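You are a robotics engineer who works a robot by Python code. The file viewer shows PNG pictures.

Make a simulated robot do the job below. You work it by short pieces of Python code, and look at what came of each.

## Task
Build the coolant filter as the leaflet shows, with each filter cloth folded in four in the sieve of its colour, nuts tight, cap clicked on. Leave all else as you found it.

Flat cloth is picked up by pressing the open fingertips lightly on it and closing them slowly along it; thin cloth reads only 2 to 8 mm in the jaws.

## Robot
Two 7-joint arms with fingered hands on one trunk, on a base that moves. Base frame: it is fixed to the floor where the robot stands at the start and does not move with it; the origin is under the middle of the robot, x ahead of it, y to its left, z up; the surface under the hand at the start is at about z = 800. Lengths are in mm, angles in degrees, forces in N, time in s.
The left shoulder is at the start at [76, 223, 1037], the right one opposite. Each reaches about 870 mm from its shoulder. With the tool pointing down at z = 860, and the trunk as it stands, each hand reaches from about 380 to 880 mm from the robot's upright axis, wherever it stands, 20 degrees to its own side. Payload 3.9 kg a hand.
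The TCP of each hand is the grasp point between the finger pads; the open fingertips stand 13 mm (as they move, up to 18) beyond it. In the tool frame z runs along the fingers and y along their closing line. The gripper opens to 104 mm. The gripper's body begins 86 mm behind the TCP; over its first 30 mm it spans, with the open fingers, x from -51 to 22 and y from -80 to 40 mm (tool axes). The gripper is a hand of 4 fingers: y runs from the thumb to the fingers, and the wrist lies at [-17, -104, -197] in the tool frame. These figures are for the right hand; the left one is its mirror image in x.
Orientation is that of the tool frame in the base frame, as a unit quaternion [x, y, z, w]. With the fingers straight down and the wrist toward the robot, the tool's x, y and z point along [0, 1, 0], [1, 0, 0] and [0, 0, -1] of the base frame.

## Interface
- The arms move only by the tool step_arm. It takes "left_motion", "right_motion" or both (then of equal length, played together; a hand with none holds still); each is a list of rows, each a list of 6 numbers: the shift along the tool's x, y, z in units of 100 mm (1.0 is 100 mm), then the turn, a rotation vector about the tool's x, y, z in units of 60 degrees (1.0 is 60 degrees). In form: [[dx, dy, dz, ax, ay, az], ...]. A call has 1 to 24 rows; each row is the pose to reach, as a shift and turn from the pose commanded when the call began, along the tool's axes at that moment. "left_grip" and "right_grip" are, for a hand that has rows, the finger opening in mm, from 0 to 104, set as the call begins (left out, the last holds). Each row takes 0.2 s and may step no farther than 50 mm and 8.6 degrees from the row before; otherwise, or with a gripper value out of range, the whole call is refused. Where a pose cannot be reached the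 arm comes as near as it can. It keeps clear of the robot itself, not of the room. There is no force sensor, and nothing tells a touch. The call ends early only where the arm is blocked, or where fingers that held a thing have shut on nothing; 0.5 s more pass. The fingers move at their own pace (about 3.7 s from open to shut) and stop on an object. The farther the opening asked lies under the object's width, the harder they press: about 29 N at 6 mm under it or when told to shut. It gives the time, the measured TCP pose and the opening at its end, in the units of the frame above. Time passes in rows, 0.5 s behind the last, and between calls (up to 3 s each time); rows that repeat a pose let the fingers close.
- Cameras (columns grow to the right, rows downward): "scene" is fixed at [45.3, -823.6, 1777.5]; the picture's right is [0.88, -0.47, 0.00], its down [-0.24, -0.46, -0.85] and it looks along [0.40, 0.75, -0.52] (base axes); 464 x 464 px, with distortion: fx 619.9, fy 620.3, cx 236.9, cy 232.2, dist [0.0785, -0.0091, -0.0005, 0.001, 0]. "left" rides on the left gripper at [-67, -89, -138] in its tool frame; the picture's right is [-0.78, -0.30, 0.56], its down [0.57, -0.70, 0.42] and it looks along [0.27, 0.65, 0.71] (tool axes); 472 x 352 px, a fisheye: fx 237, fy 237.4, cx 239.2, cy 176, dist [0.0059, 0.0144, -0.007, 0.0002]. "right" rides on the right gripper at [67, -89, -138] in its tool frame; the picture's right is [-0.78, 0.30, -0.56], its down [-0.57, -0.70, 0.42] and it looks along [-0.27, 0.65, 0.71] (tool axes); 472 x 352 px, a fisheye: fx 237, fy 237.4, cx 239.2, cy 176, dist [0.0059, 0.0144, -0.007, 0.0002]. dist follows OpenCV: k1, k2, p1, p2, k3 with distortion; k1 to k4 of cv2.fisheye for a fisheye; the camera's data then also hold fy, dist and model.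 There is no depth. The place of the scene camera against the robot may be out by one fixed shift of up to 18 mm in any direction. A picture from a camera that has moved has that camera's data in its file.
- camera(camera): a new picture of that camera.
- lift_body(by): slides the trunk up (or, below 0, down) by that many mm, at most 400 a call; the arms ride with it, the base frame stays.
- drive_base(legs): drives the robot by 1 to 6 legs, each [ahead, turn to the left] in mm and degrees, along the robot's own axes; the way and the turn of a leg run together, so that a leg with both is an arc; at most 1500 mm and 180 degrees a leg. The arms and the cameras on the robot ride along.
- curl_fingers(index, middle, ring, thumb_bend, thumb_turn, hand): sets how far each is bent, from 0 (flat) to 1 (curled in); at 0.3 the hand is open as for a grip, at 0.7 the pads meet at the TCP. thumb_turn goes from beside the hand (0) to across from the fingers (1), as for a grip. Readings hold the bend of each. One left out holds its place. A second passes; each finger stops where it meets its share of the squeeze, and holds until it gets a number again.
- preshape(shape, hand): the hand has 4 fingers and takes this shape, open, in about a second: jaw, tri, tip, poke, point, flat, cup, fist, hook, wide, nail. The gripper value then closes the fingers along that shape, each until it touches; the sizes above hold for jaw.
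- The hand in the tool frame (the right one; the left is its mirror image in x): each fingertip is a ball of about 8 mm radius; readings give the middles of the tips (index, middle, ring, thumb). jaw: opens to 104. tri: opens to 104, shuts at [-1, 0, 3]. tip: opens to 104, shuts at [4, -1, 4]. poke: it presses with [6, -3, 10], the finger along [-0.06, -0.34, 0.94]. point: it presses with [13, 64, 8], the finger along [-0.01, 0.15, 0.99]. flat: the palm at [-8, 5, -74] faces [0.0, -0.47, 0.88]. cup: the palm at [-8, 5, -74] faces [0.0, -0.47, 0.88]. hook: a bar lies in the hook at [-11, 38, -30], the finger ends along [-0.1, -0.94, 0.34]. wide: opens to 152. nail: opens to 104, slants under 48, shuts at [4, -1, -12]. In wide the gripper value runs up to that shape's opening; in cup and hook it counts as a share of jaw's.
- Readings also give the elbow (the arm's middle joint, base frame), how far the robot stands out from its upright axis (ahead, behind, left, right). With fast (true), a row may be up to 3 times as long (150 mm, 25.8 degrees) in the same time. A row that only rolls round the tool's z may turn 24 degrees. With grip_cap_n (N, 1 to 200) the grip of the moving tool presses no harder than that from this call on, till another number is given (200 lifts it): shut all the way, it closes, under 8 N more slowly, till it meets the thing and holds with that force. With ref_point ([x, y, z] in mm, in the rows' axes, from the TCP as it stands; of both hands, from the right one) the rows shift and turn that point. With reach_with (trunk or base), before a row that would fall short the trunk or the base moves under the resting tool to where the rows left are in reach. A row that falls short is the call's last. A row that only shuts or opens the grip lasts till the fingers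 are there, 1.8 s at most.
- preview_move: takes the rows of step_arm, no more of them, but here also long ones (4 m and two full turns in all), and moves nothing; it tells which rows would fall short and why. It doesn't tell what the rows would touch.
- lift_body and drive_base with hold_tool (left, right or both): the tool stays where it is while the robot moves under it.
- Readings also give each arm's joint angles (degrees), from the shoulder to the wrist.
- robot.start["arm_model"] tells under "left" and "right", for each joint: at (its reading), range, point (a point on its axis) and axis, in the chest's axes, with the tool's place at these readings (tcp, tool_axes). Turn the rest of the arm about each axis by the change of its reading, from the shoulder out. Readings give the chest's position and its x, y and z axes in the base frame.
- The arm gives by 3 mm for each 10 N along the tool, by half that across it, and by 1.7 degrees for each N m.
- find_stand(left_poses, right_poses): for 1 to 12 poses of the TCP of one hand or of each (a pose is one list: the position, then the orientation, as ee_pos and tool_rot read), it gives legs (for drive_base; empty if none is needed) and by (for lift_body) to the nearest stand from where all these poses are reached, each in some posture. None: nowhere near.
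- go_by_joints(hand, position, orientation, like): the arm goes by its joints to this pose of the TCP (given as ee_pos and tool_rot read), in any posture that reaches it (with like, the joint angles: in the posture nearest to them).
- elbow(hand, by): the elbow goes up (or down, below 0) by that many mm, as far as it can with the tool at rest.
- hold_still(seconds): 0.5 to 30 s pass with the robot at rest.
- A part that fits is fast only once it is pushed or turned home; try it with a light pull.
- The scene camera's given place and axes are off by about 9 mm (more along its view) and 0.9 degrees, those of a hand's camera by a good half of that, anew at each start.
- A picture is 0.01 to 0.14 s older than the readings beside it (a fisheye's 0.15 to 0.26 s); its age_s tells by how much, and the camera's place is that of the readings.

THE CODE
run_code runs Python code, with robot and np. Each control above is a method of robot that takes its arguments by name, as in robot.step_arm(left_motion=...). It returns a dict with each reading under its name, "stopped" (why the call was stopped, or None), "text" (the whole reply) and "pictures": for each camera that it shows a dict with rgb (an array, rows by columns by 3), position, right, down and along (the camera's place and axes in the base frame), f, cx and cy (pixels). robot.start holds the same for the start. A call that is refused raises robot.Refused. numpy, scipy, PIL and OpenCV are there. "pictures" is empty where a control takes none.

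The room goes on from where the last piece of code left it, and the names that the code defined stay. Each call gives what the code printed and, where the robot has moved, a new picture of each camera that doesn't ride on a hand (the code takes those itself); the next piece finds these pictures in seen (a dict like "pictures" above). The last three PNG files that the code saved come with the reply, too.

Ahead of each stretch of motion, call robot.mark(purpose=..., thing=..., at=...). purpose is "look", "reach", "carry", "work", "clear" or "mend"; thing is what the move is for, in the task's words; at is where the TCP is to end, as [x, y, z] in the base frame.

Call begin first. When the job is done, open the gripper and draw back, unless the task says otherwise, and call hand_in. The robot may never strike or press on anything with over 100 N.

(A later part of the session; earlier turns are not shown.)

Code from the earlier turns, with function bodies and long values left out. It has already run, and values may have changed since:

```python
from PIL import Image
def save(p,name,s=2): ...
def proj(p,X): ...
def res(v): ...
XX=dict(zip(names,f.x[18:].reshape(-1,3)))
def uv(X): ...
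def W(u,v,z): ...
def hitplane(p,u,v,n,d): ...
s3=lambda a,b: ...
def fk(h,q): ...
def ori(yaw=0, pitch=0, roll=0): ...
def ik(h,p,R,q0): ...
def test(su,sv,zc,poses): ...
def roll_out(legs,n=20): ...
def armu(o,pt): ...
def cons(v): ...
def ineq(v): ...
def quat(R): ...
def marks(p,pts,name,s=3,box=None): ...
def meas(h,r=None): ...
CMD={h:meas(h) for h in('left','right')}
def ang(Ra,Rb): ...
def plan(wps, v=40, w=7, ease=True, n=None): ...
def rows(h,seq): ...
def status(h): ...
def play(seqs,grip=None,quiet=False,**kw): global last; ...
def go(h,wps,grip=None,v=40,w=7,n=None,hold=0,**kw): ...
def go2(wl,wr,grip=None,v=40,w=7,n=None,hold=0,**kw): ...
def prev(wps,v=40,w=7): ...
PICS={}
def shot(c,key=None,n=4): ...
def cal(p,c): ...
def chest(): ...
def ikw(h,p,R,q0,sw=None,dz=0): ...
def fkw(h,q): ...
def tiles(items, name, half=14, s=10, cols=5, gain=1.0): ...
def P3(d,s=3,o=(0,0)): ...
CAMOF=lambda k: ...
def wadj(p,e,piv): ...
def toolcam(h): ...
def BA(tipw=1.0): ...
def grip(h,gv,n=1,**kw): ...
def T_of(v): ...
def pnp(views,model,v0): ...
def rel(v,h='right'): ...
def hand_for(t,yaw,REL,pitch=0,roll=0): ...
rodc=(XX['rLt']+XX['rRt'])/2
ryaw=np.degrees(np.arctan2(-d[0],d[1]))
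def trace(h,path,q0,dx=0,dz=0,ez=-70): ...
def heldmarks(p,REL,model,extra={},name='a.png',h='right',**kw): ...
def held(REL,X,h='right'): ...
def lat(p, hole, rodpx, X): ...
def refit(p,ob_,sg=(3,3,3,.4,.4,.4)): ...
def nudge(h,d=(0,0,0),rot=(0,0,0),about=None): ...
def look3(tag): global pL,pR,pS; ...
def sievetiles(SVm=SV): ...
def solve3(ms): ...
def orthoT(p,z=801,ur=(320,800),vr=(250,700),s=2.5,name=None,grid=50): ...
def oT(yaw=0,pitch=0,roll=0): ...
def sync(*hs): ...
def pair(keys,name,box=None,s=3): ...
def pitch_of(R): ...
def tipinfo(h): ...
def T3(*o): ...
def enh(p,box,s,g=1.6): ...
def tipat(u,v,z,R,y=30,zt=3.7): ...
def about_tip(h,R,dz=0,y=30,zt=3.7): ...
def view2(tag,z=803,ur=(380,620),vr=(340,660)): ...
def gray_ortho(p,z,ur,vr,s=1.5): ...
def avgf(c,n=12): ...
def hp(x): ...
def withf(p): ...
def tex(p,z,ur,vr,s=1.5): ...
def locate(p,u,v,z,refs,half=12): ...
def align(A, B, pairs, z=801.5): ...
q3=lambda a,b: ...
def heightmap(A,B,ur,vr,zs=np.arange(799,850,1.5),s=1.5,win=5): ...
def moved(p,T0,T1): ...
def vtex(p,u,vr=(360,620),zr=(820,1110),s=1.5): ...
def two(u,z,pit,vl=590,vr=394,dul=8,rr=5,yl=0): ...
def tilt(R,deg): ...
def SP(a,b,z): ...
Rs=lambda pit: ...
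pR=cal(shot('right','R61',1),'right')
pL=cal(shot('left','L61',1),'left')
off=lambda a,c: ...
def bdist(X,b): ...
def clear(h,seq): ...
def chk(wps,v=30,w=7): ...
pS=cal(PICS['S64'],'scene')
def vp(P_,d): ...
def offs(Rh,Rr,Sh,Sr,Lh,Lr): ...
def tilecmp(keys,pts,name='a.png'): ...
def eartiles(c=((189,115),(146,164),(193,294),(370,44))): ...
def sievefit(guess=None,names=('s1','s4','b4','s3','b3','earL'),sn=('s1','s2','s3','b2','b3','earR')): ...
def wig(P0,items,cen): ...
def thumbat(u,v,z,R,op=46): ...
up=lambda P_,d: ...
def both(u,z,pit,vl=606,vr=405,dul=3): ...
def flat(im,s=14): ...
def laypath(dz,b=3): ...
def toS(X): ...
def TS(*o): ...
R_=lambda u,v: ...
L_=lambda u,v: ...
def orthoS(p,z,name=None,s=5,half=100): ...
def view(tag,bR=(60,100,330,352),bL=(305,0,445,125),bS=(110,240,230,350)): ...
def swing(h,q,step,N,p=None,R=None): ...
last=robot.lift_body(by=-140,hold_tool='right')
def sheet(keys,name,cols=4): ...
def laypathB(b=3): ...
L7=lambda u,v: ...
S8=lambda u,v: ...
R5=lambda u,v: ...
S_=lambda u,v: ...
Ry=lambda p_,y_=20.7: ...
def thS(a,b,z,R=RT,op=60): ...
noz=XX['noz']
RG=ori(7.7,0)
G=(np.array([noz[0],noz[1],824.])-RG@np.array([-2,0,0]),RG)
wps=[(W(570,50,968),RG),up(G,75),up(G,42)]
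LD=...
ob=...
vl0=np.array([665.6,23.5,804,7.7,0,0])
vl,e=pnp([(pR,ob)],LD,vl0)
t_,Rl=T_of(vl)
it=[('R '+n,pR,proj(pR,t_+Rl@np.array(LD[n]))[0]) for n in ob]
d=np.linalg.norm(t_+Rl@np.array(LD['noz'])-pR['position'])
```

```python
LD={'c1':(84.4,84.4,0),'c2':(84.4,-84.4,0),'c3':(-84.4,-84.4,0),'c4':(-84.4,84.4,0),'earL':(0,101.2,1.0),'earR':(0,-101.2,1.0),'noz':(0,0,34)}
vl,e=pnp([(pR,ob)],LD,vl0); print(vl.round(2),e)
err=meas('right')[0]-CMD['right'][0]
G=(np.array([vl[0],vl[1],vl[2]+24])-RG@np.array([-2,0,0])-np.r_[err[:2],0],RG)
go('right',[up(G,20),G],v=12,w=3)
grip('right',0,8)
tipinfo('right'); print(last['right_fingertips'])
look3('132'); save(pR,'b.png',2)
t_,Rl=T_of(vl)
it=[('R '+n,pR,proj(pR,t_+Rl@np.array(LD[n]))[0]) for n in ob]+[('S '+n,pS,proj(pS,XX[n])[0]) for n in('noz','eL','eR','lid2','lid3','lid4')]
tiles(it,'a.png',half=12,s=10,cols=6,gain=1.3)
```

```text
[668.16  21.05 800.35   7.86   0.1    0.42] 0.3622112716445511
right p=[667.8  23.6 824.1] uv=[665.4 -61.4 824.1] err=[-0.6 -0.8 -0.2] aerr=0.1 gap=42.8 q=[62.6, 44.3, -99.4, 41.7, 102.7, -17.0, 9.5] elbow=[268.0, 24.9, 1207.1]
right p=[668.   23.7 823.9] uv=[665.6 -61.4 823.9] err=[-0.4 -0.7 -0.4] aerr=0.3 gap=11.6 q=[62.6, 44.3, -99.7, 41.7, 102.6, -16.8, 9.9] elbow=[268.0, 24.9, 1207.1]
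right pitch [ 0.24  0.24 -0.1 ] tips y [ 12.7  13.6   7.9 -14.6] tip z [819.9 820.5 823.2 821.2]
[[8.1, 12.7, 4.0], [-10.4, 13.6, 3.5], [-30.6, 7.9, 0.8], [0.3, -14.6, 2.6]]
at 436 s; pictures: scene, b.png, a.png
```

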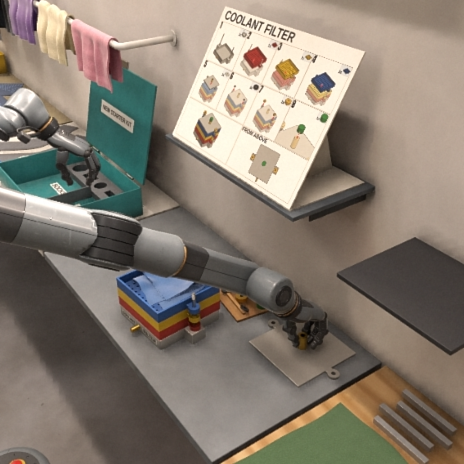

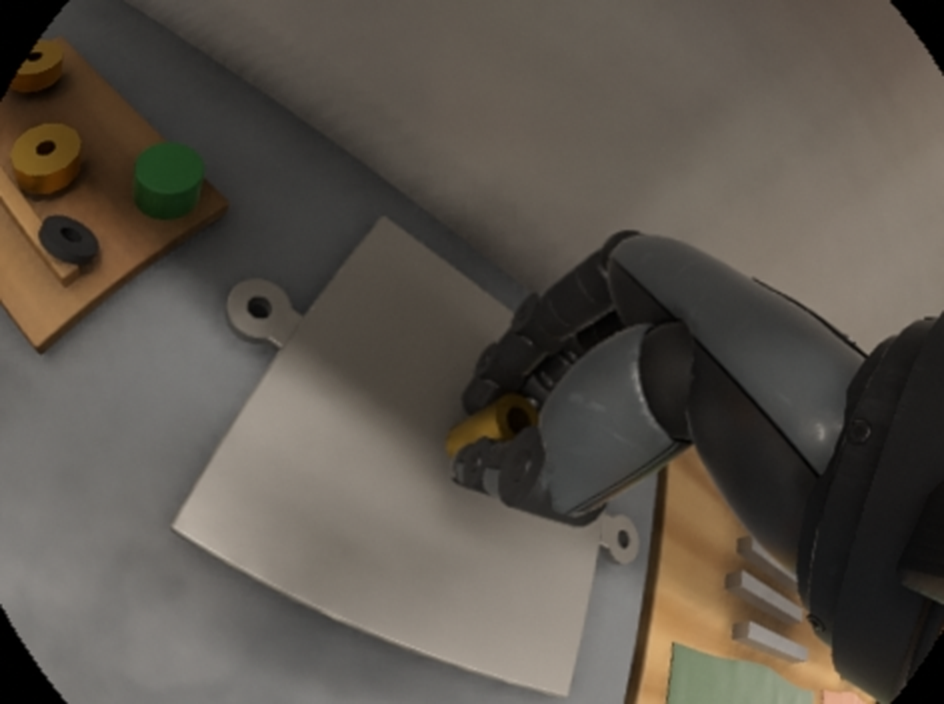

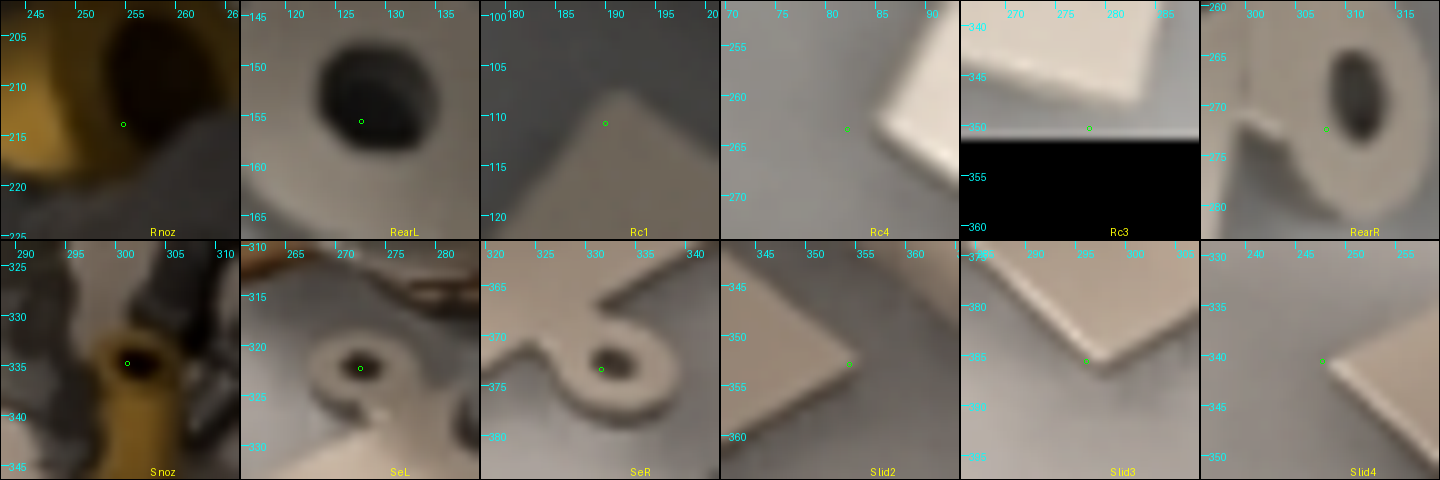

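```python
robot.mark(purpose='carry',thing='lid',at=[448,263,965])
G=CMD['right']
go('right',[up(G,12),(G[0]+W(-4,1,0)+[0,0,45],G[1])],v=12,w=3)
tipinfo('right')
look3('133'); save(pR,'b.png',2)
ob={'noz':(258.8,210.5),'earL':(129.2,153.2),'c1':(191.5,107.3),'c4':(85.6,263.0),'c3':(283.7,347.7),'earR':(311.3,269.0)}
p132=cal(PICS['R132'],'right')
vl2,e=pnp([(p132,ob)],LD,vl); print(vl2.round(2),e)
t0,R0_=p132['tcp']; t_,Rl=T_of(vl2); REL=(R0_.T@(t_-t0),R0_.T@Rl)
it=[('R '+n,pR,proj(pR,held(REL,LD[n]))[0]) for n in ob]+[('S '+n,pS,proj(pS,held(REL,LD[n]))[0]) for n in('noz','earL','earR','c2','c3','c4')]
tiles(it,'a.png',half=12,s=10,cols=6,gain=1.3)
```

```text
right p=[663.4  23.4 869.5] uv=[661.  -61.1 869.5] err=[-0.9 -1.5  0.2] aerr=0.2 gap=11.6 q=[72.8, 53.4, -114.3, 58.3, 94.8, -12.7, 28.5] elbow=[269.0, -2.0, 1263.9]
right pitch [ 0.24  0.08 -0.09] tips y [ 12.7  15.5   7.9 -14.9] tip z [866.5 865.7 868.8 867.1]
[670.39  20.85 803.86   8.7   -0.07   0.4 ] 0.25348156143956274
at 438 s; pictures: scene, b.png, a.png
```

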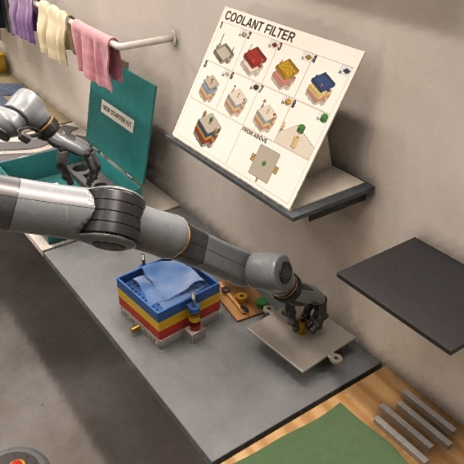

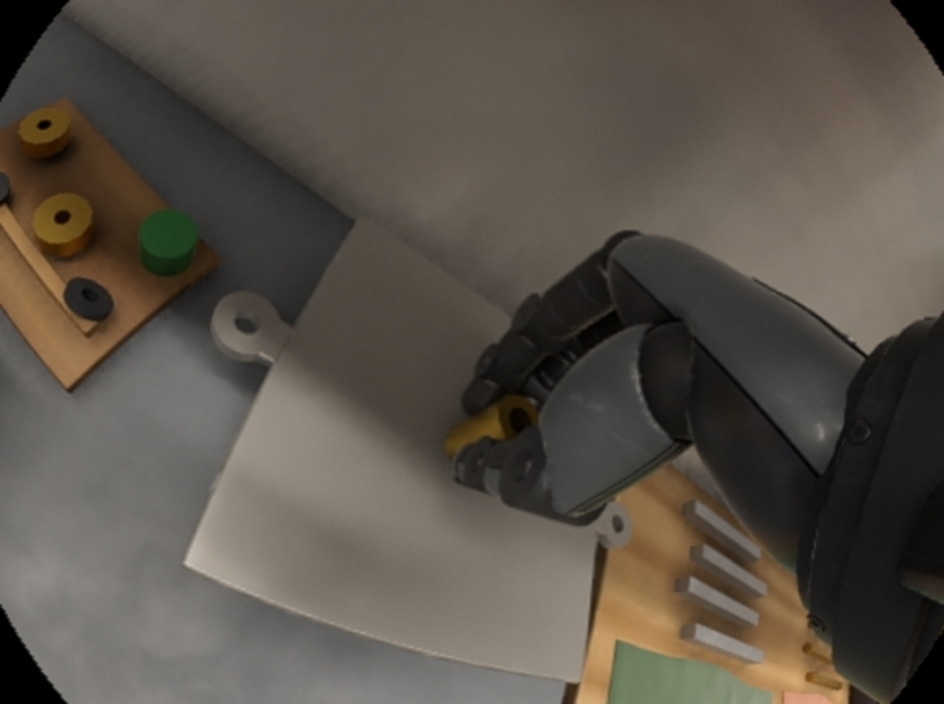

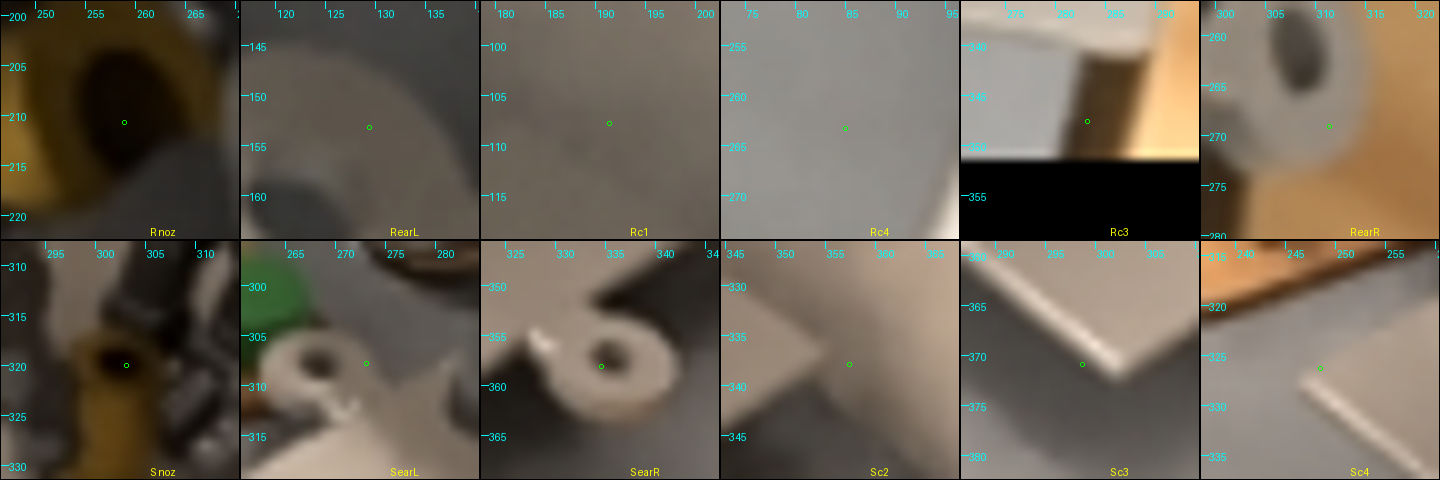

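```python
ob={'noz':(258.9,210.3),'earL':(123.2,160.2),'c1':(178.3,109.8),'c4':(92.3,281.3),'c3':(289.3,340.6),'earR':(308.3,261.0)}
vl3,e=pnp([(pR,ob)],LD,vl2+[0,0,45,5,0,0]); print(vl3.round(2),e)
REL=rel(vl3)
H=hand_for([rodc[0],rodc[1],945],ryaw,REL); print(uv(H[0]),pitch_of(H[1]))
def lidat(u,v,z,yw): return hand_for(W(u,v,z),yw,REL)
wr=[lidat(628,-46,903,13.5),lidat(570,-10,947,13),lidat(505,120,952,12.7),H]
chk({'right':wr},v=25,w=4)
go('right',wr,v=24,w=4)
tipinfo('right')
look3('134'); save(pR,'b.png',2)
def lidtiles():
    it=[('R '+n,pR,proj(pR,held(REL,LD[n]))[0]) for n in ob]+[('S '+n,pS,proj(pS,held(REL,LD[n]))[0]) for n in('earL','earR','c2','c3')]+[('L '+n,pL,proj(pL,held(REL,LD[n]))[0]) for n in('earL','c4')]
    tiles(it,'a.png',half=12,s=10,cols=6,gain=1.2)
lidtiles()
```

```text
[665.66  20.83 847.35  14.53   3.27   3.  ] 0.7014288677813858
[475.1 208.  966.8] [-1.4   3.68 -2.67]
right close: {}
17 rows; every row is in reach
right fingertips at the last pose, as now bent (base frame): [[456.0, 275.0, 964.0], [461.0, 257.0, 964.0], [455.0, 237.0, 967.0], [430.0, 265.0, 963.0]]
right p=[444.5 265.9 967. ] uv=[474.7 207.3 967. ] err=[-0.4 -0.8  0.2] aerr=0.3 gap=11.6 q=[71.2, 68.6, -100.8, 127.6, 21.7, -63.8, 100.7] elbow=[229.9, -58.1, 1294.9]
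right pitch [-1.45  3.58 -2.94] tips y [ 11.6  14.    7.9 -14.2] tip z [962.9 963.7 968.3 964.1]
at 442 s; pictures: scene, b.png, a.png
```

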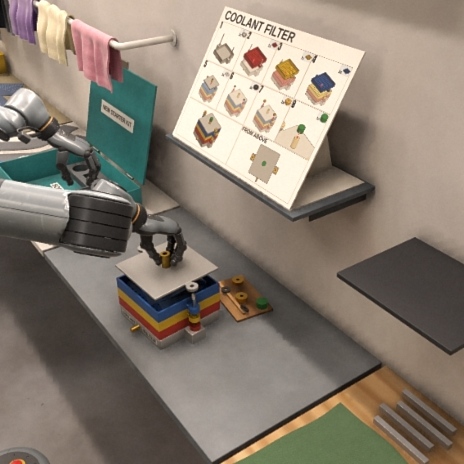

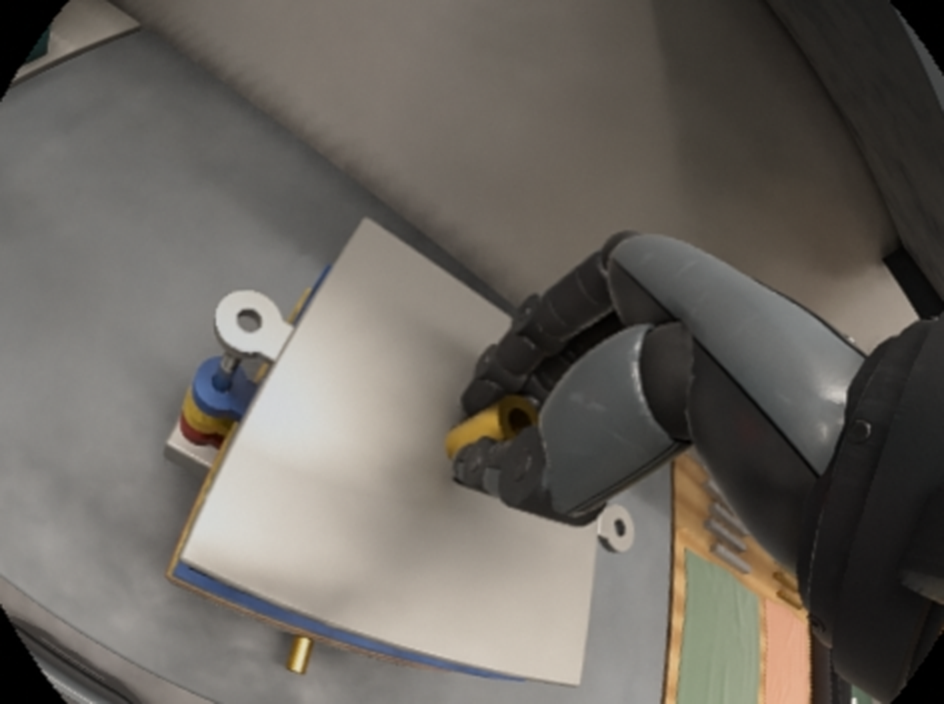

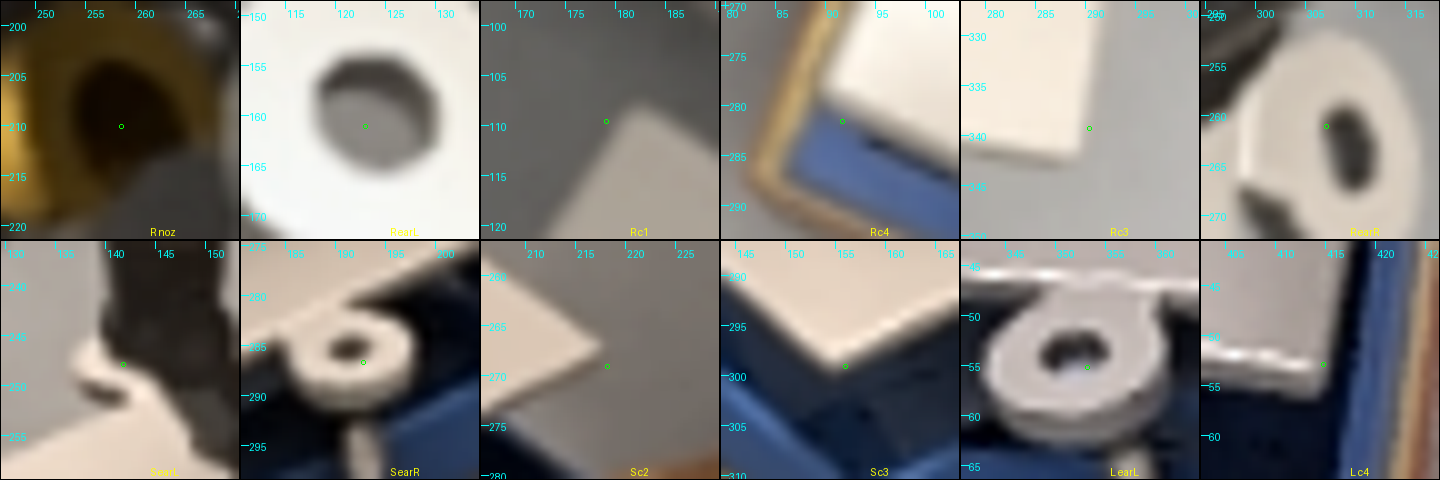

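```python
ob={'noz':(259.3,210.2),'earL':(124.2,159.6),'c1':(182.3,107.6),'c4':(90.0,278.6),'c3':(289.3,341.8),'earR':(309.6,263.3)}
g=np.r_[held(REL,(0,0,0)),12.7,0,0]
v4,e=pnp([(pR,ob)],LD,g); print(v4.round(2),e)
v5,e=pnp([(pR,ob),(pS,{'earR':(190.5,285.3),'c2':(217.7,266.9),'c3':(154.0,298.9)}),(pL,{'earL':(356.0,53.6),'c4':(414.0,52.8)})],LD,g); print(v5.round(2),e)
tiles([('R earL',pR,(120,172)),('R rod',pR,(113,186)),('S',pS,(192,296)),('L',pL,(360,66))],'a.png',half=18,s=11,cols=4,gain=1.1)
for n in('rLt',): print(n,proj(pR,XX[n]),proj(pL,XX[n]),proj(pR,XX[n]-[0,0,35]),proj(pL,XX[n]-[0,0,35]))
```

```text
[447.63 262.19 946.99  11.45  -1.58  -1.15] 0.2845770127205965
[447.2  262.27 947.68  11.52  -1.3   -0.83] 1.000118575828405
rLt [[117.1220584  170.59988743]] [[355.47410384  64.75954685]] [[109.17359717 188.46509685]] [[360.37627217  81.99712688]]
at 442 s; pictures: a.png
```

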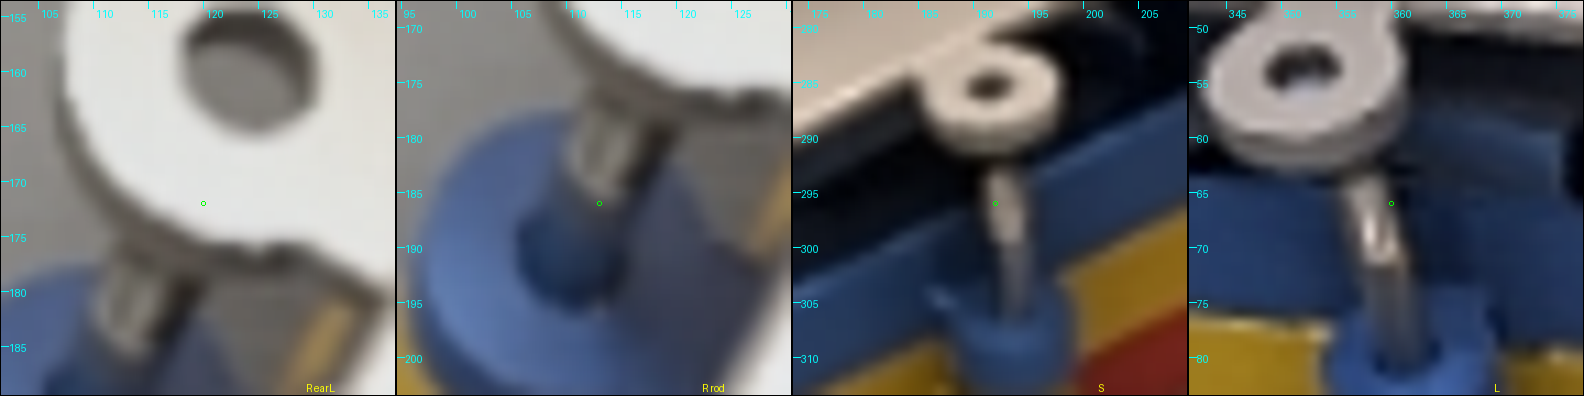

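```python
s=offs((124.2,159.6),[(114.8,180.2),(110.5,191.0)],(191.5,285.4),[(192.7,294.8),(193.8,304.8)],(351.9,54.0),[(358.2,65.7),(361.0,77.5)])
REL=rel(v4)
print(held(REL,LD['earL']),held(REL,LD['earR']))
```

```text
(array([0.29, 0.8 ]), array([-0.306,  0.952])) (array([1.6 , 2.95]), array([-0.925,  0.38 ])) (array([3.85, 3.15]), array([0.776, 0.631]))
held part off by dx,dy,yaw [ 0.45  0.98 -1.6 ]
[427.56654075 361.38157021 945.94985927] [467.63883077 163.0299968  950.02722336]
at 442 s; pictures: none, as the robot has not moved
```

```python
err=meas('right')[0]-CMD['right'][0]
H2=hand_for([v4[0]-s[0],v4[1]-s[1],937.5],v4[3]-s[2],REL); H2=(H2[0]-err,H2[1])
go('right',H2,v=4,w=1.5)
look3('135')
tiles([('R earL',pR,(120,166)),('R rod',pR,(116,178)),('S',pS,(193,297)),('L',pL,(358,68))],'b.png',half=18,s=11,cols=4,gain=1.1)
lidtiles()
```

```text
right p=[444.5 264.7 957.3] uv=[474.5 206.1 957.3] err=[-0.4 -0.6 -0.2] aerr=0.2 gap=11.2 q=[70.4, 68.9, -100.8, 126.3, 22.6, -60.3, 99.0] elbow=[228.0, -61.1, 1293.0]
at 443 s; pictures: scene, b.png, a.png
```

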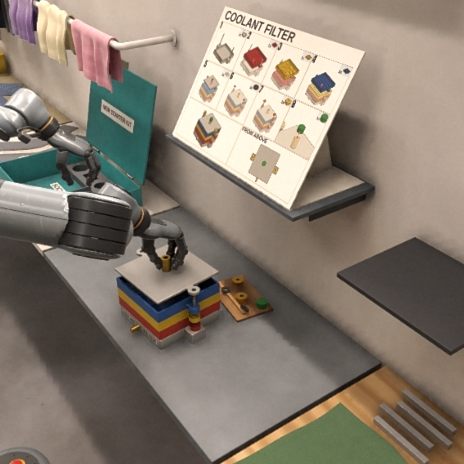

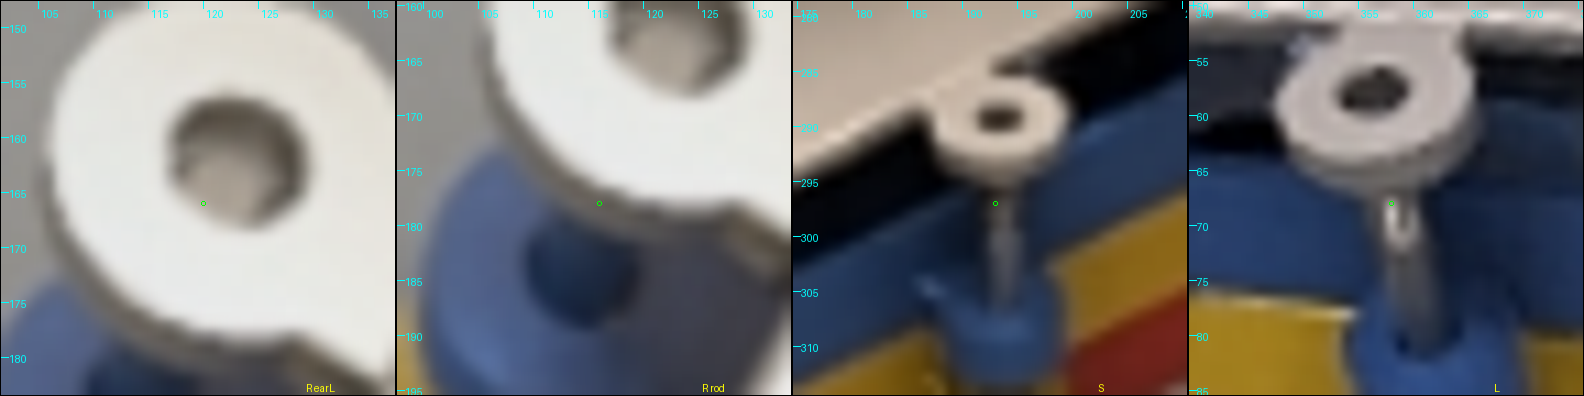

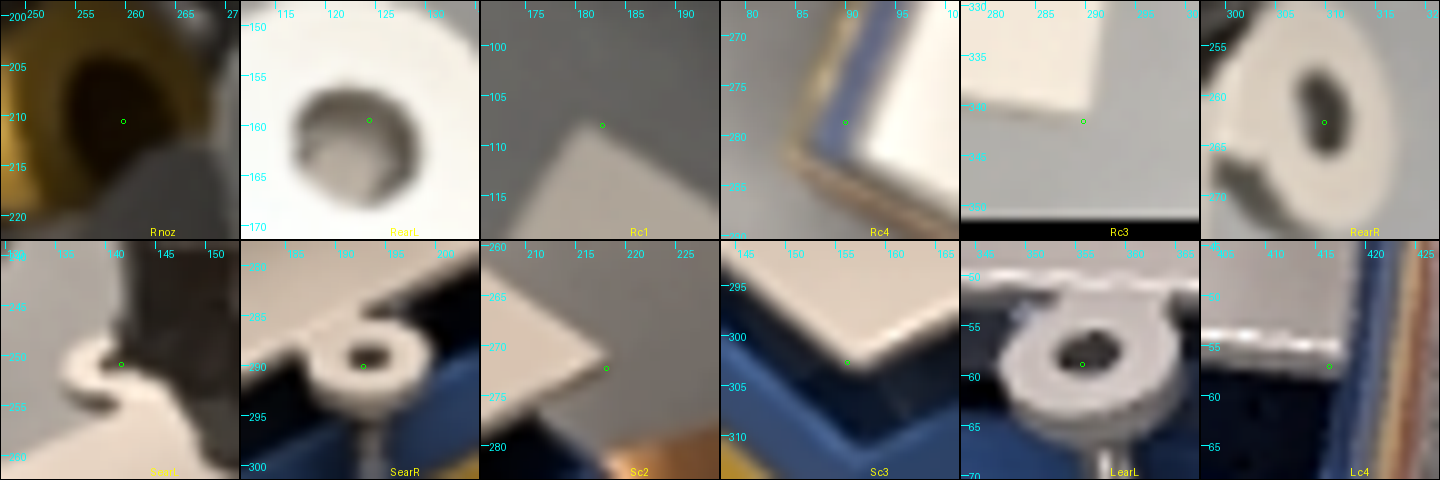

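```python
s=offs((123.0,162.2),[(114.2,184.2)],(193.3,289.2),[(193.7,298.5),(194.0,305.8)],(356.3,57.8),[(358.8,69.5),(361.0,78.6)])
if np.abs(s[:2]).max()<1.6 and abs(s[2])<1.0:
    cx_,cy_,cw=-s*0.8
    items=[(cx_,cy_,-2,cw),(cx_,cy_,-4,cw)]
    for k in range(6):
        a=k*np.pi/2.5; items.append((cx_+0.7*np.cos(a),cy_+0.7*np.sin(a),-4.8-0.5*k,cw))
    items+=[(cx_,cy_,-8.5,cw),(cx_,cy_,-10,cw)]
    play({'right':wig(CMD['right'],items,np.r_[rodc[:2],940])})
    look3('136')
    tiles([('R earL',pR,(120,166)),('R earR',pR,(309,263)),('S',pS,(193,297)),('L',pL,(358,68))],'b.png',half=18,s=11,cols=4,gain=1.1)
    lidtiles()
```

```text
(array([0.25]), array([-0.368,  0.93 ])) (array([-0.1 , -0.21]), array([-0.924,  0.383])) (array([-1.28, -1.73]), array([0.786, 0.618]))
held part off by dx,dy,yaw [-0.72 -0.17  0.52]
right p=[445.5 265.3 946.9] uv=[475.6 206.5 946.9] err=[-0.  -0.2 -0.6] aerr=0.3 gap=10.9 q=[70.5, 67.9, -102.2, 125.0, 21.5, -59.6, 100.2] elbow=[231.2, -57.1, 1288.9]
at 445 s; pictures: scene, b.png, a.png
```

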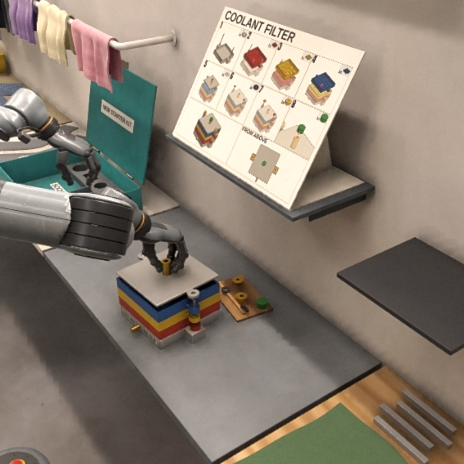

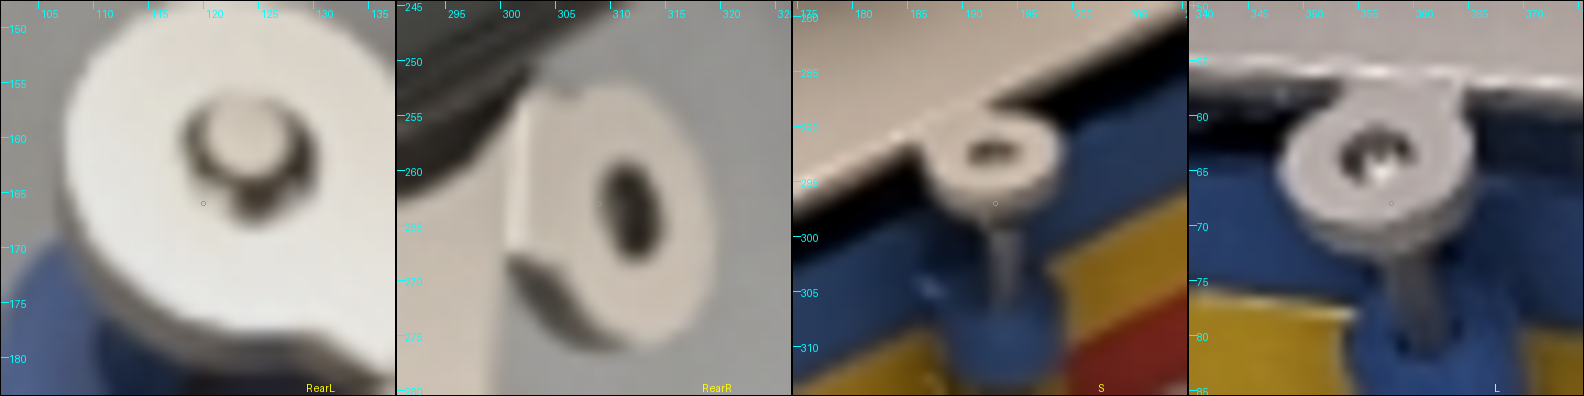

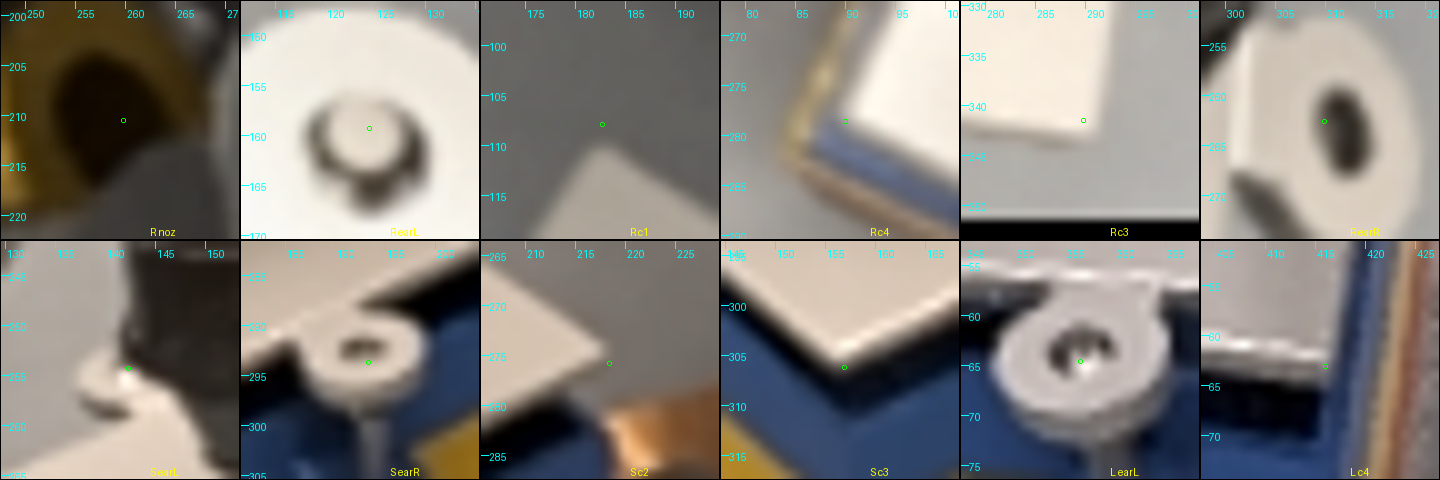

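```python
P0=CMD['right']
play({'right':[up(P0,-2),up(P0,-4),up(P0,-6)]})
look3('137')
tiles([('R earL',pR,(120,160)),('R earR',pR,(309,263)),('S',pS,(193,297)),('L',pL,(358,68))],'b.png',half=18,s=11,cols=4,gain=1.1)
lidtiles()
```

```text
right p=[444.5 265.5 941.1] uv=[474.6 206.9 941.1] err=[-1.   0.  -0.4] aerr=0.3 gap=10.9 q=[69.7, 67.4, -102.3, 124.4, 20.6, -59.4, 100.6] elbow=[231.9, -57.1, 1286.1]
at 446 s; pictures: scene, b.png, a.png
```

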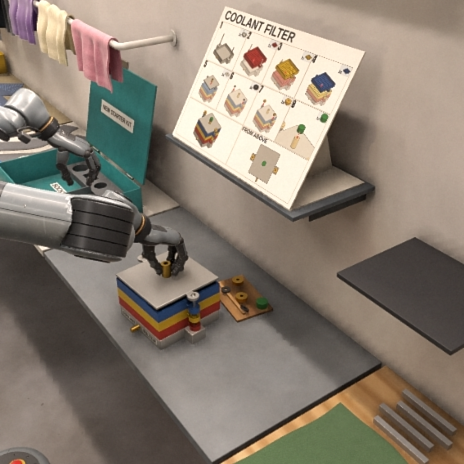

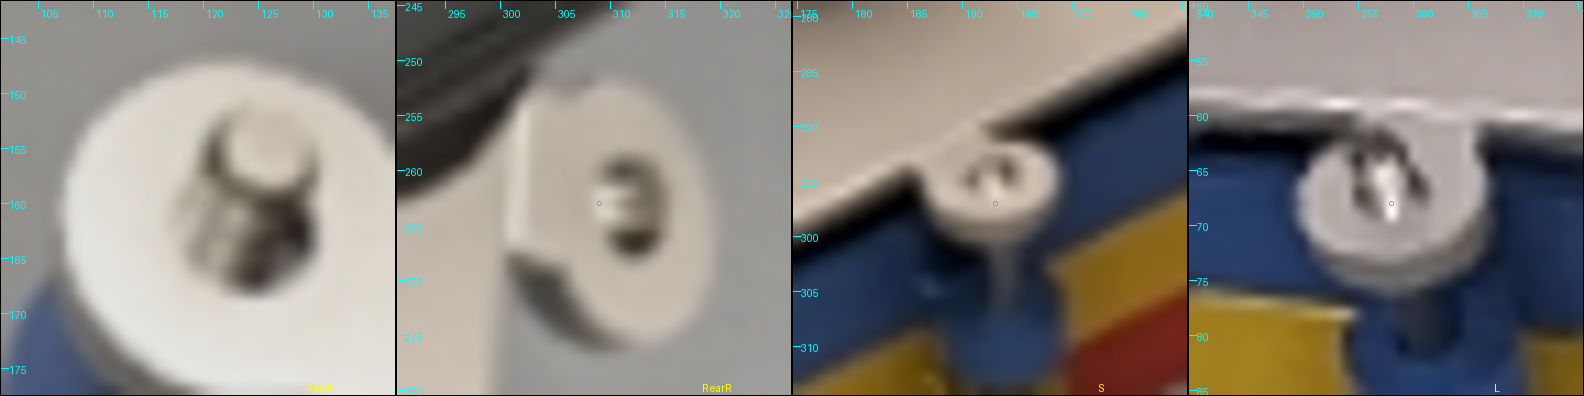

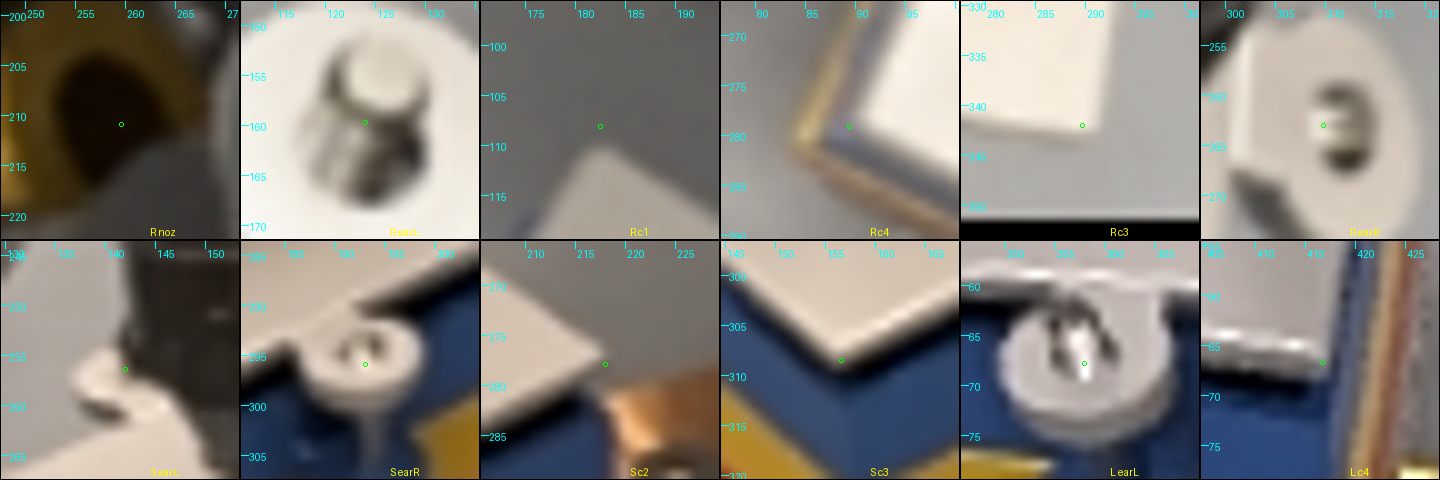

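```python
P0=CMD['right']
play({'right':[up(P0,-d) for d in(3,6,9,11,12.5)]})
print(held(REL,(0,0,0)))
view('138',bR=(60,90,330,350),bL=(305,0,445,125),bS=(110,230,230,345))
```

```text
right p=[445.3 265.4 934.5] uv=[475.4 206.7 934.5] err=[-0.2 -0.1  5.5] aerr=0.4 gap=11.2 q=[68.7, 66.7, -102.3, 123.3, 19.3, -59.0, 101.0] elbow=[231.9, -55.0, 1281.0]
[447.98355321 262.06299484 914.35871799]
at 448 s; pictures: scene, a.png, b.png, c.png
```

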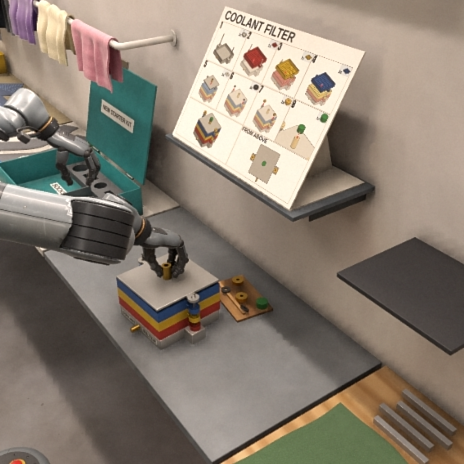

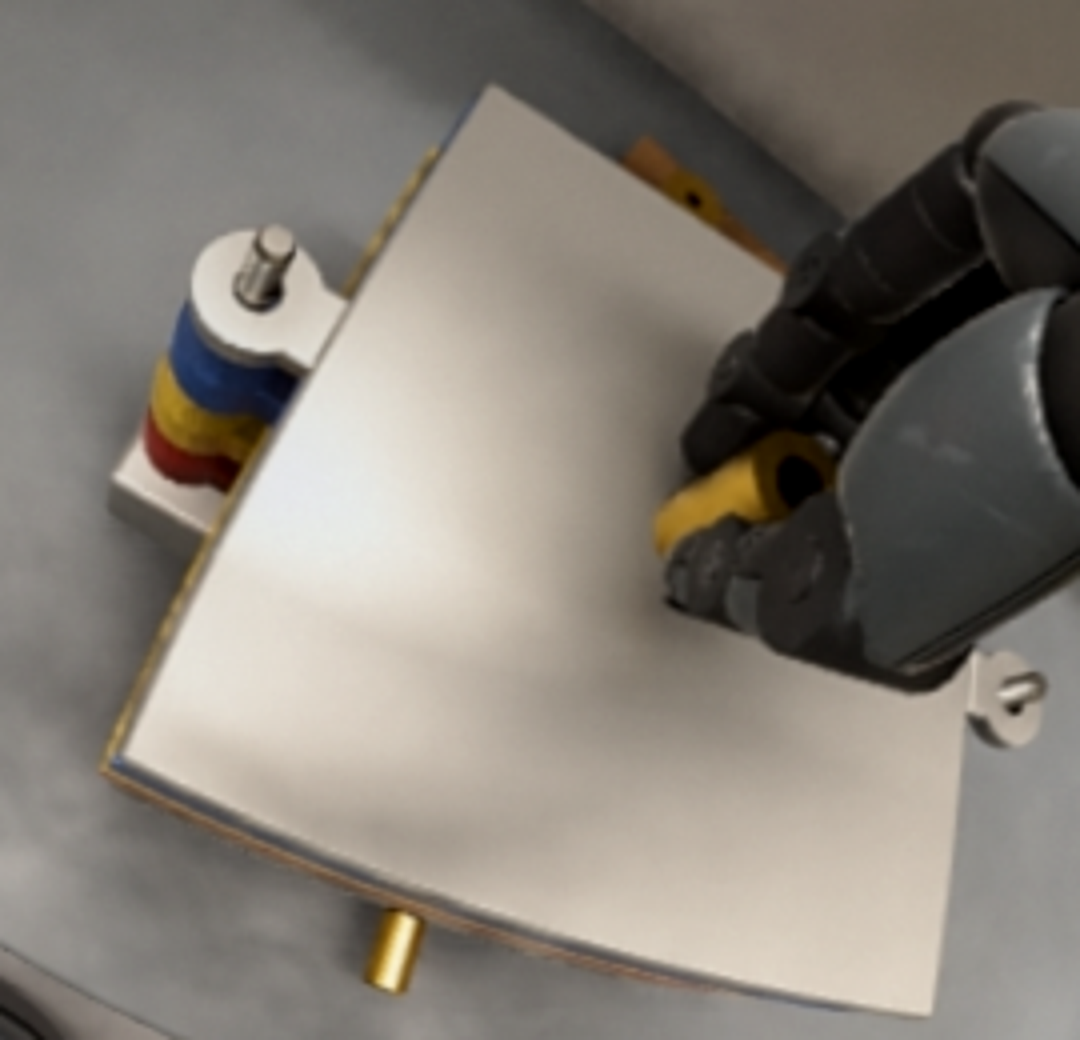

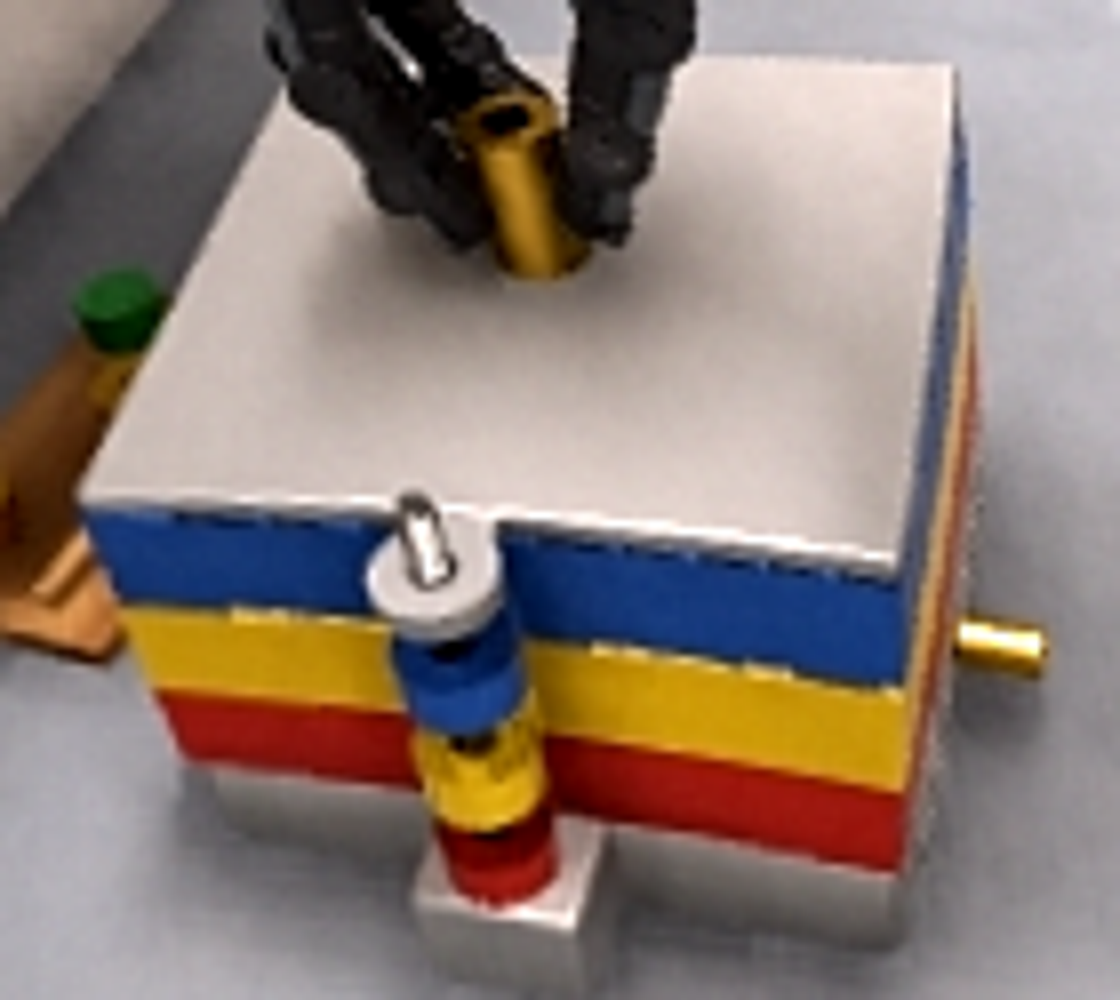

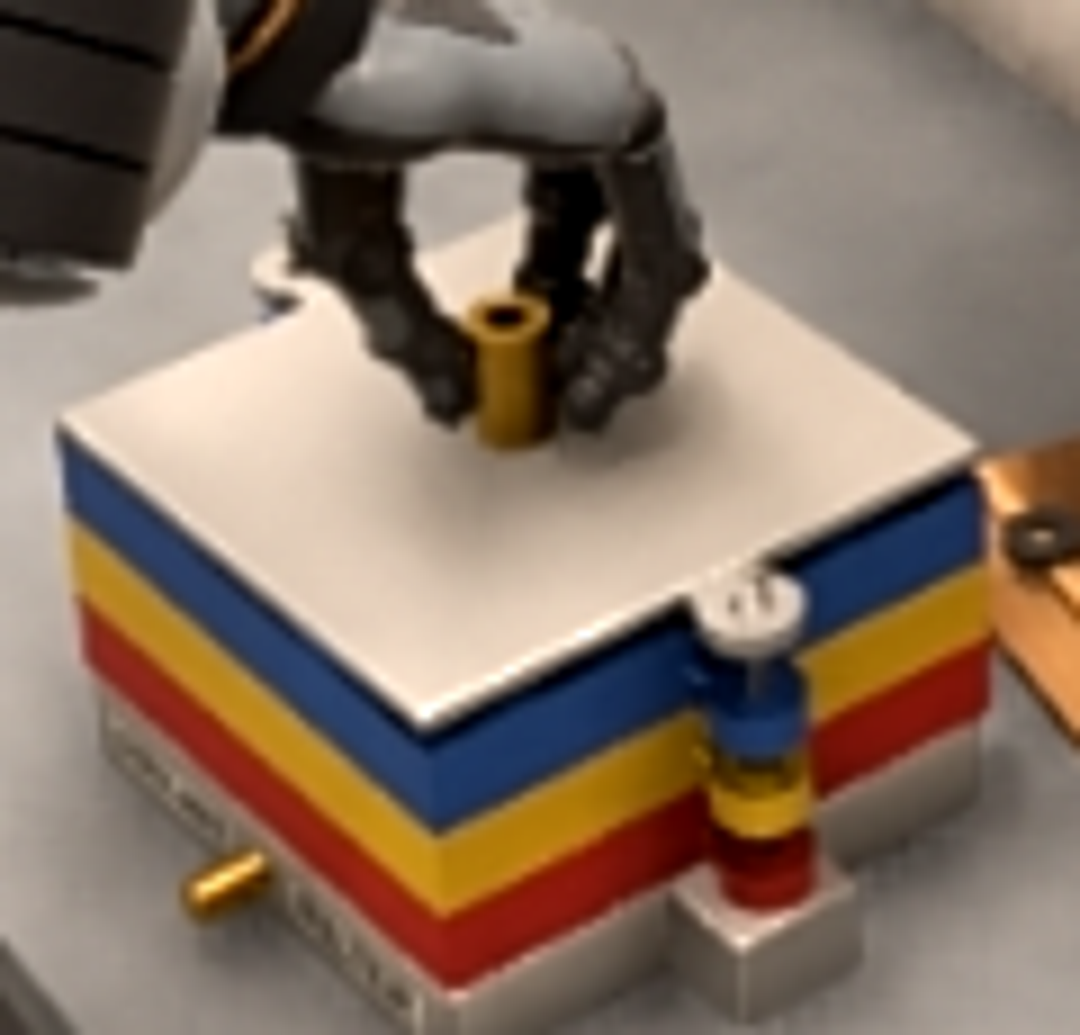

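```python
tiles([('R earL',pR,(124,160)),('R earR',pR,(311,263)),('S',pS,(193,301)),('L',pL,(358,73))],'b.png',half=14,s=14,cols=4,gain=1.0)
lidtiles()
print(last['right_fingertips'], pitch_of(meas('right')[1]), pitch_of(CMD['right'][1]))
Image.fromarray(enh(PICS['S130'],(175,280,215,320),20)).save('c.png')
```

```text
[[8.4, 12.5, 4.0], [-11.0, 14.5, 3.2], [-30.6, 7.9, 0.8], [-0.3, -15.0, 2.2]] [-0.05  2.15 -1.92] [-0.3   1.9  -1.95]
at 448 s; pictures: b.png, a.png, c.png
```

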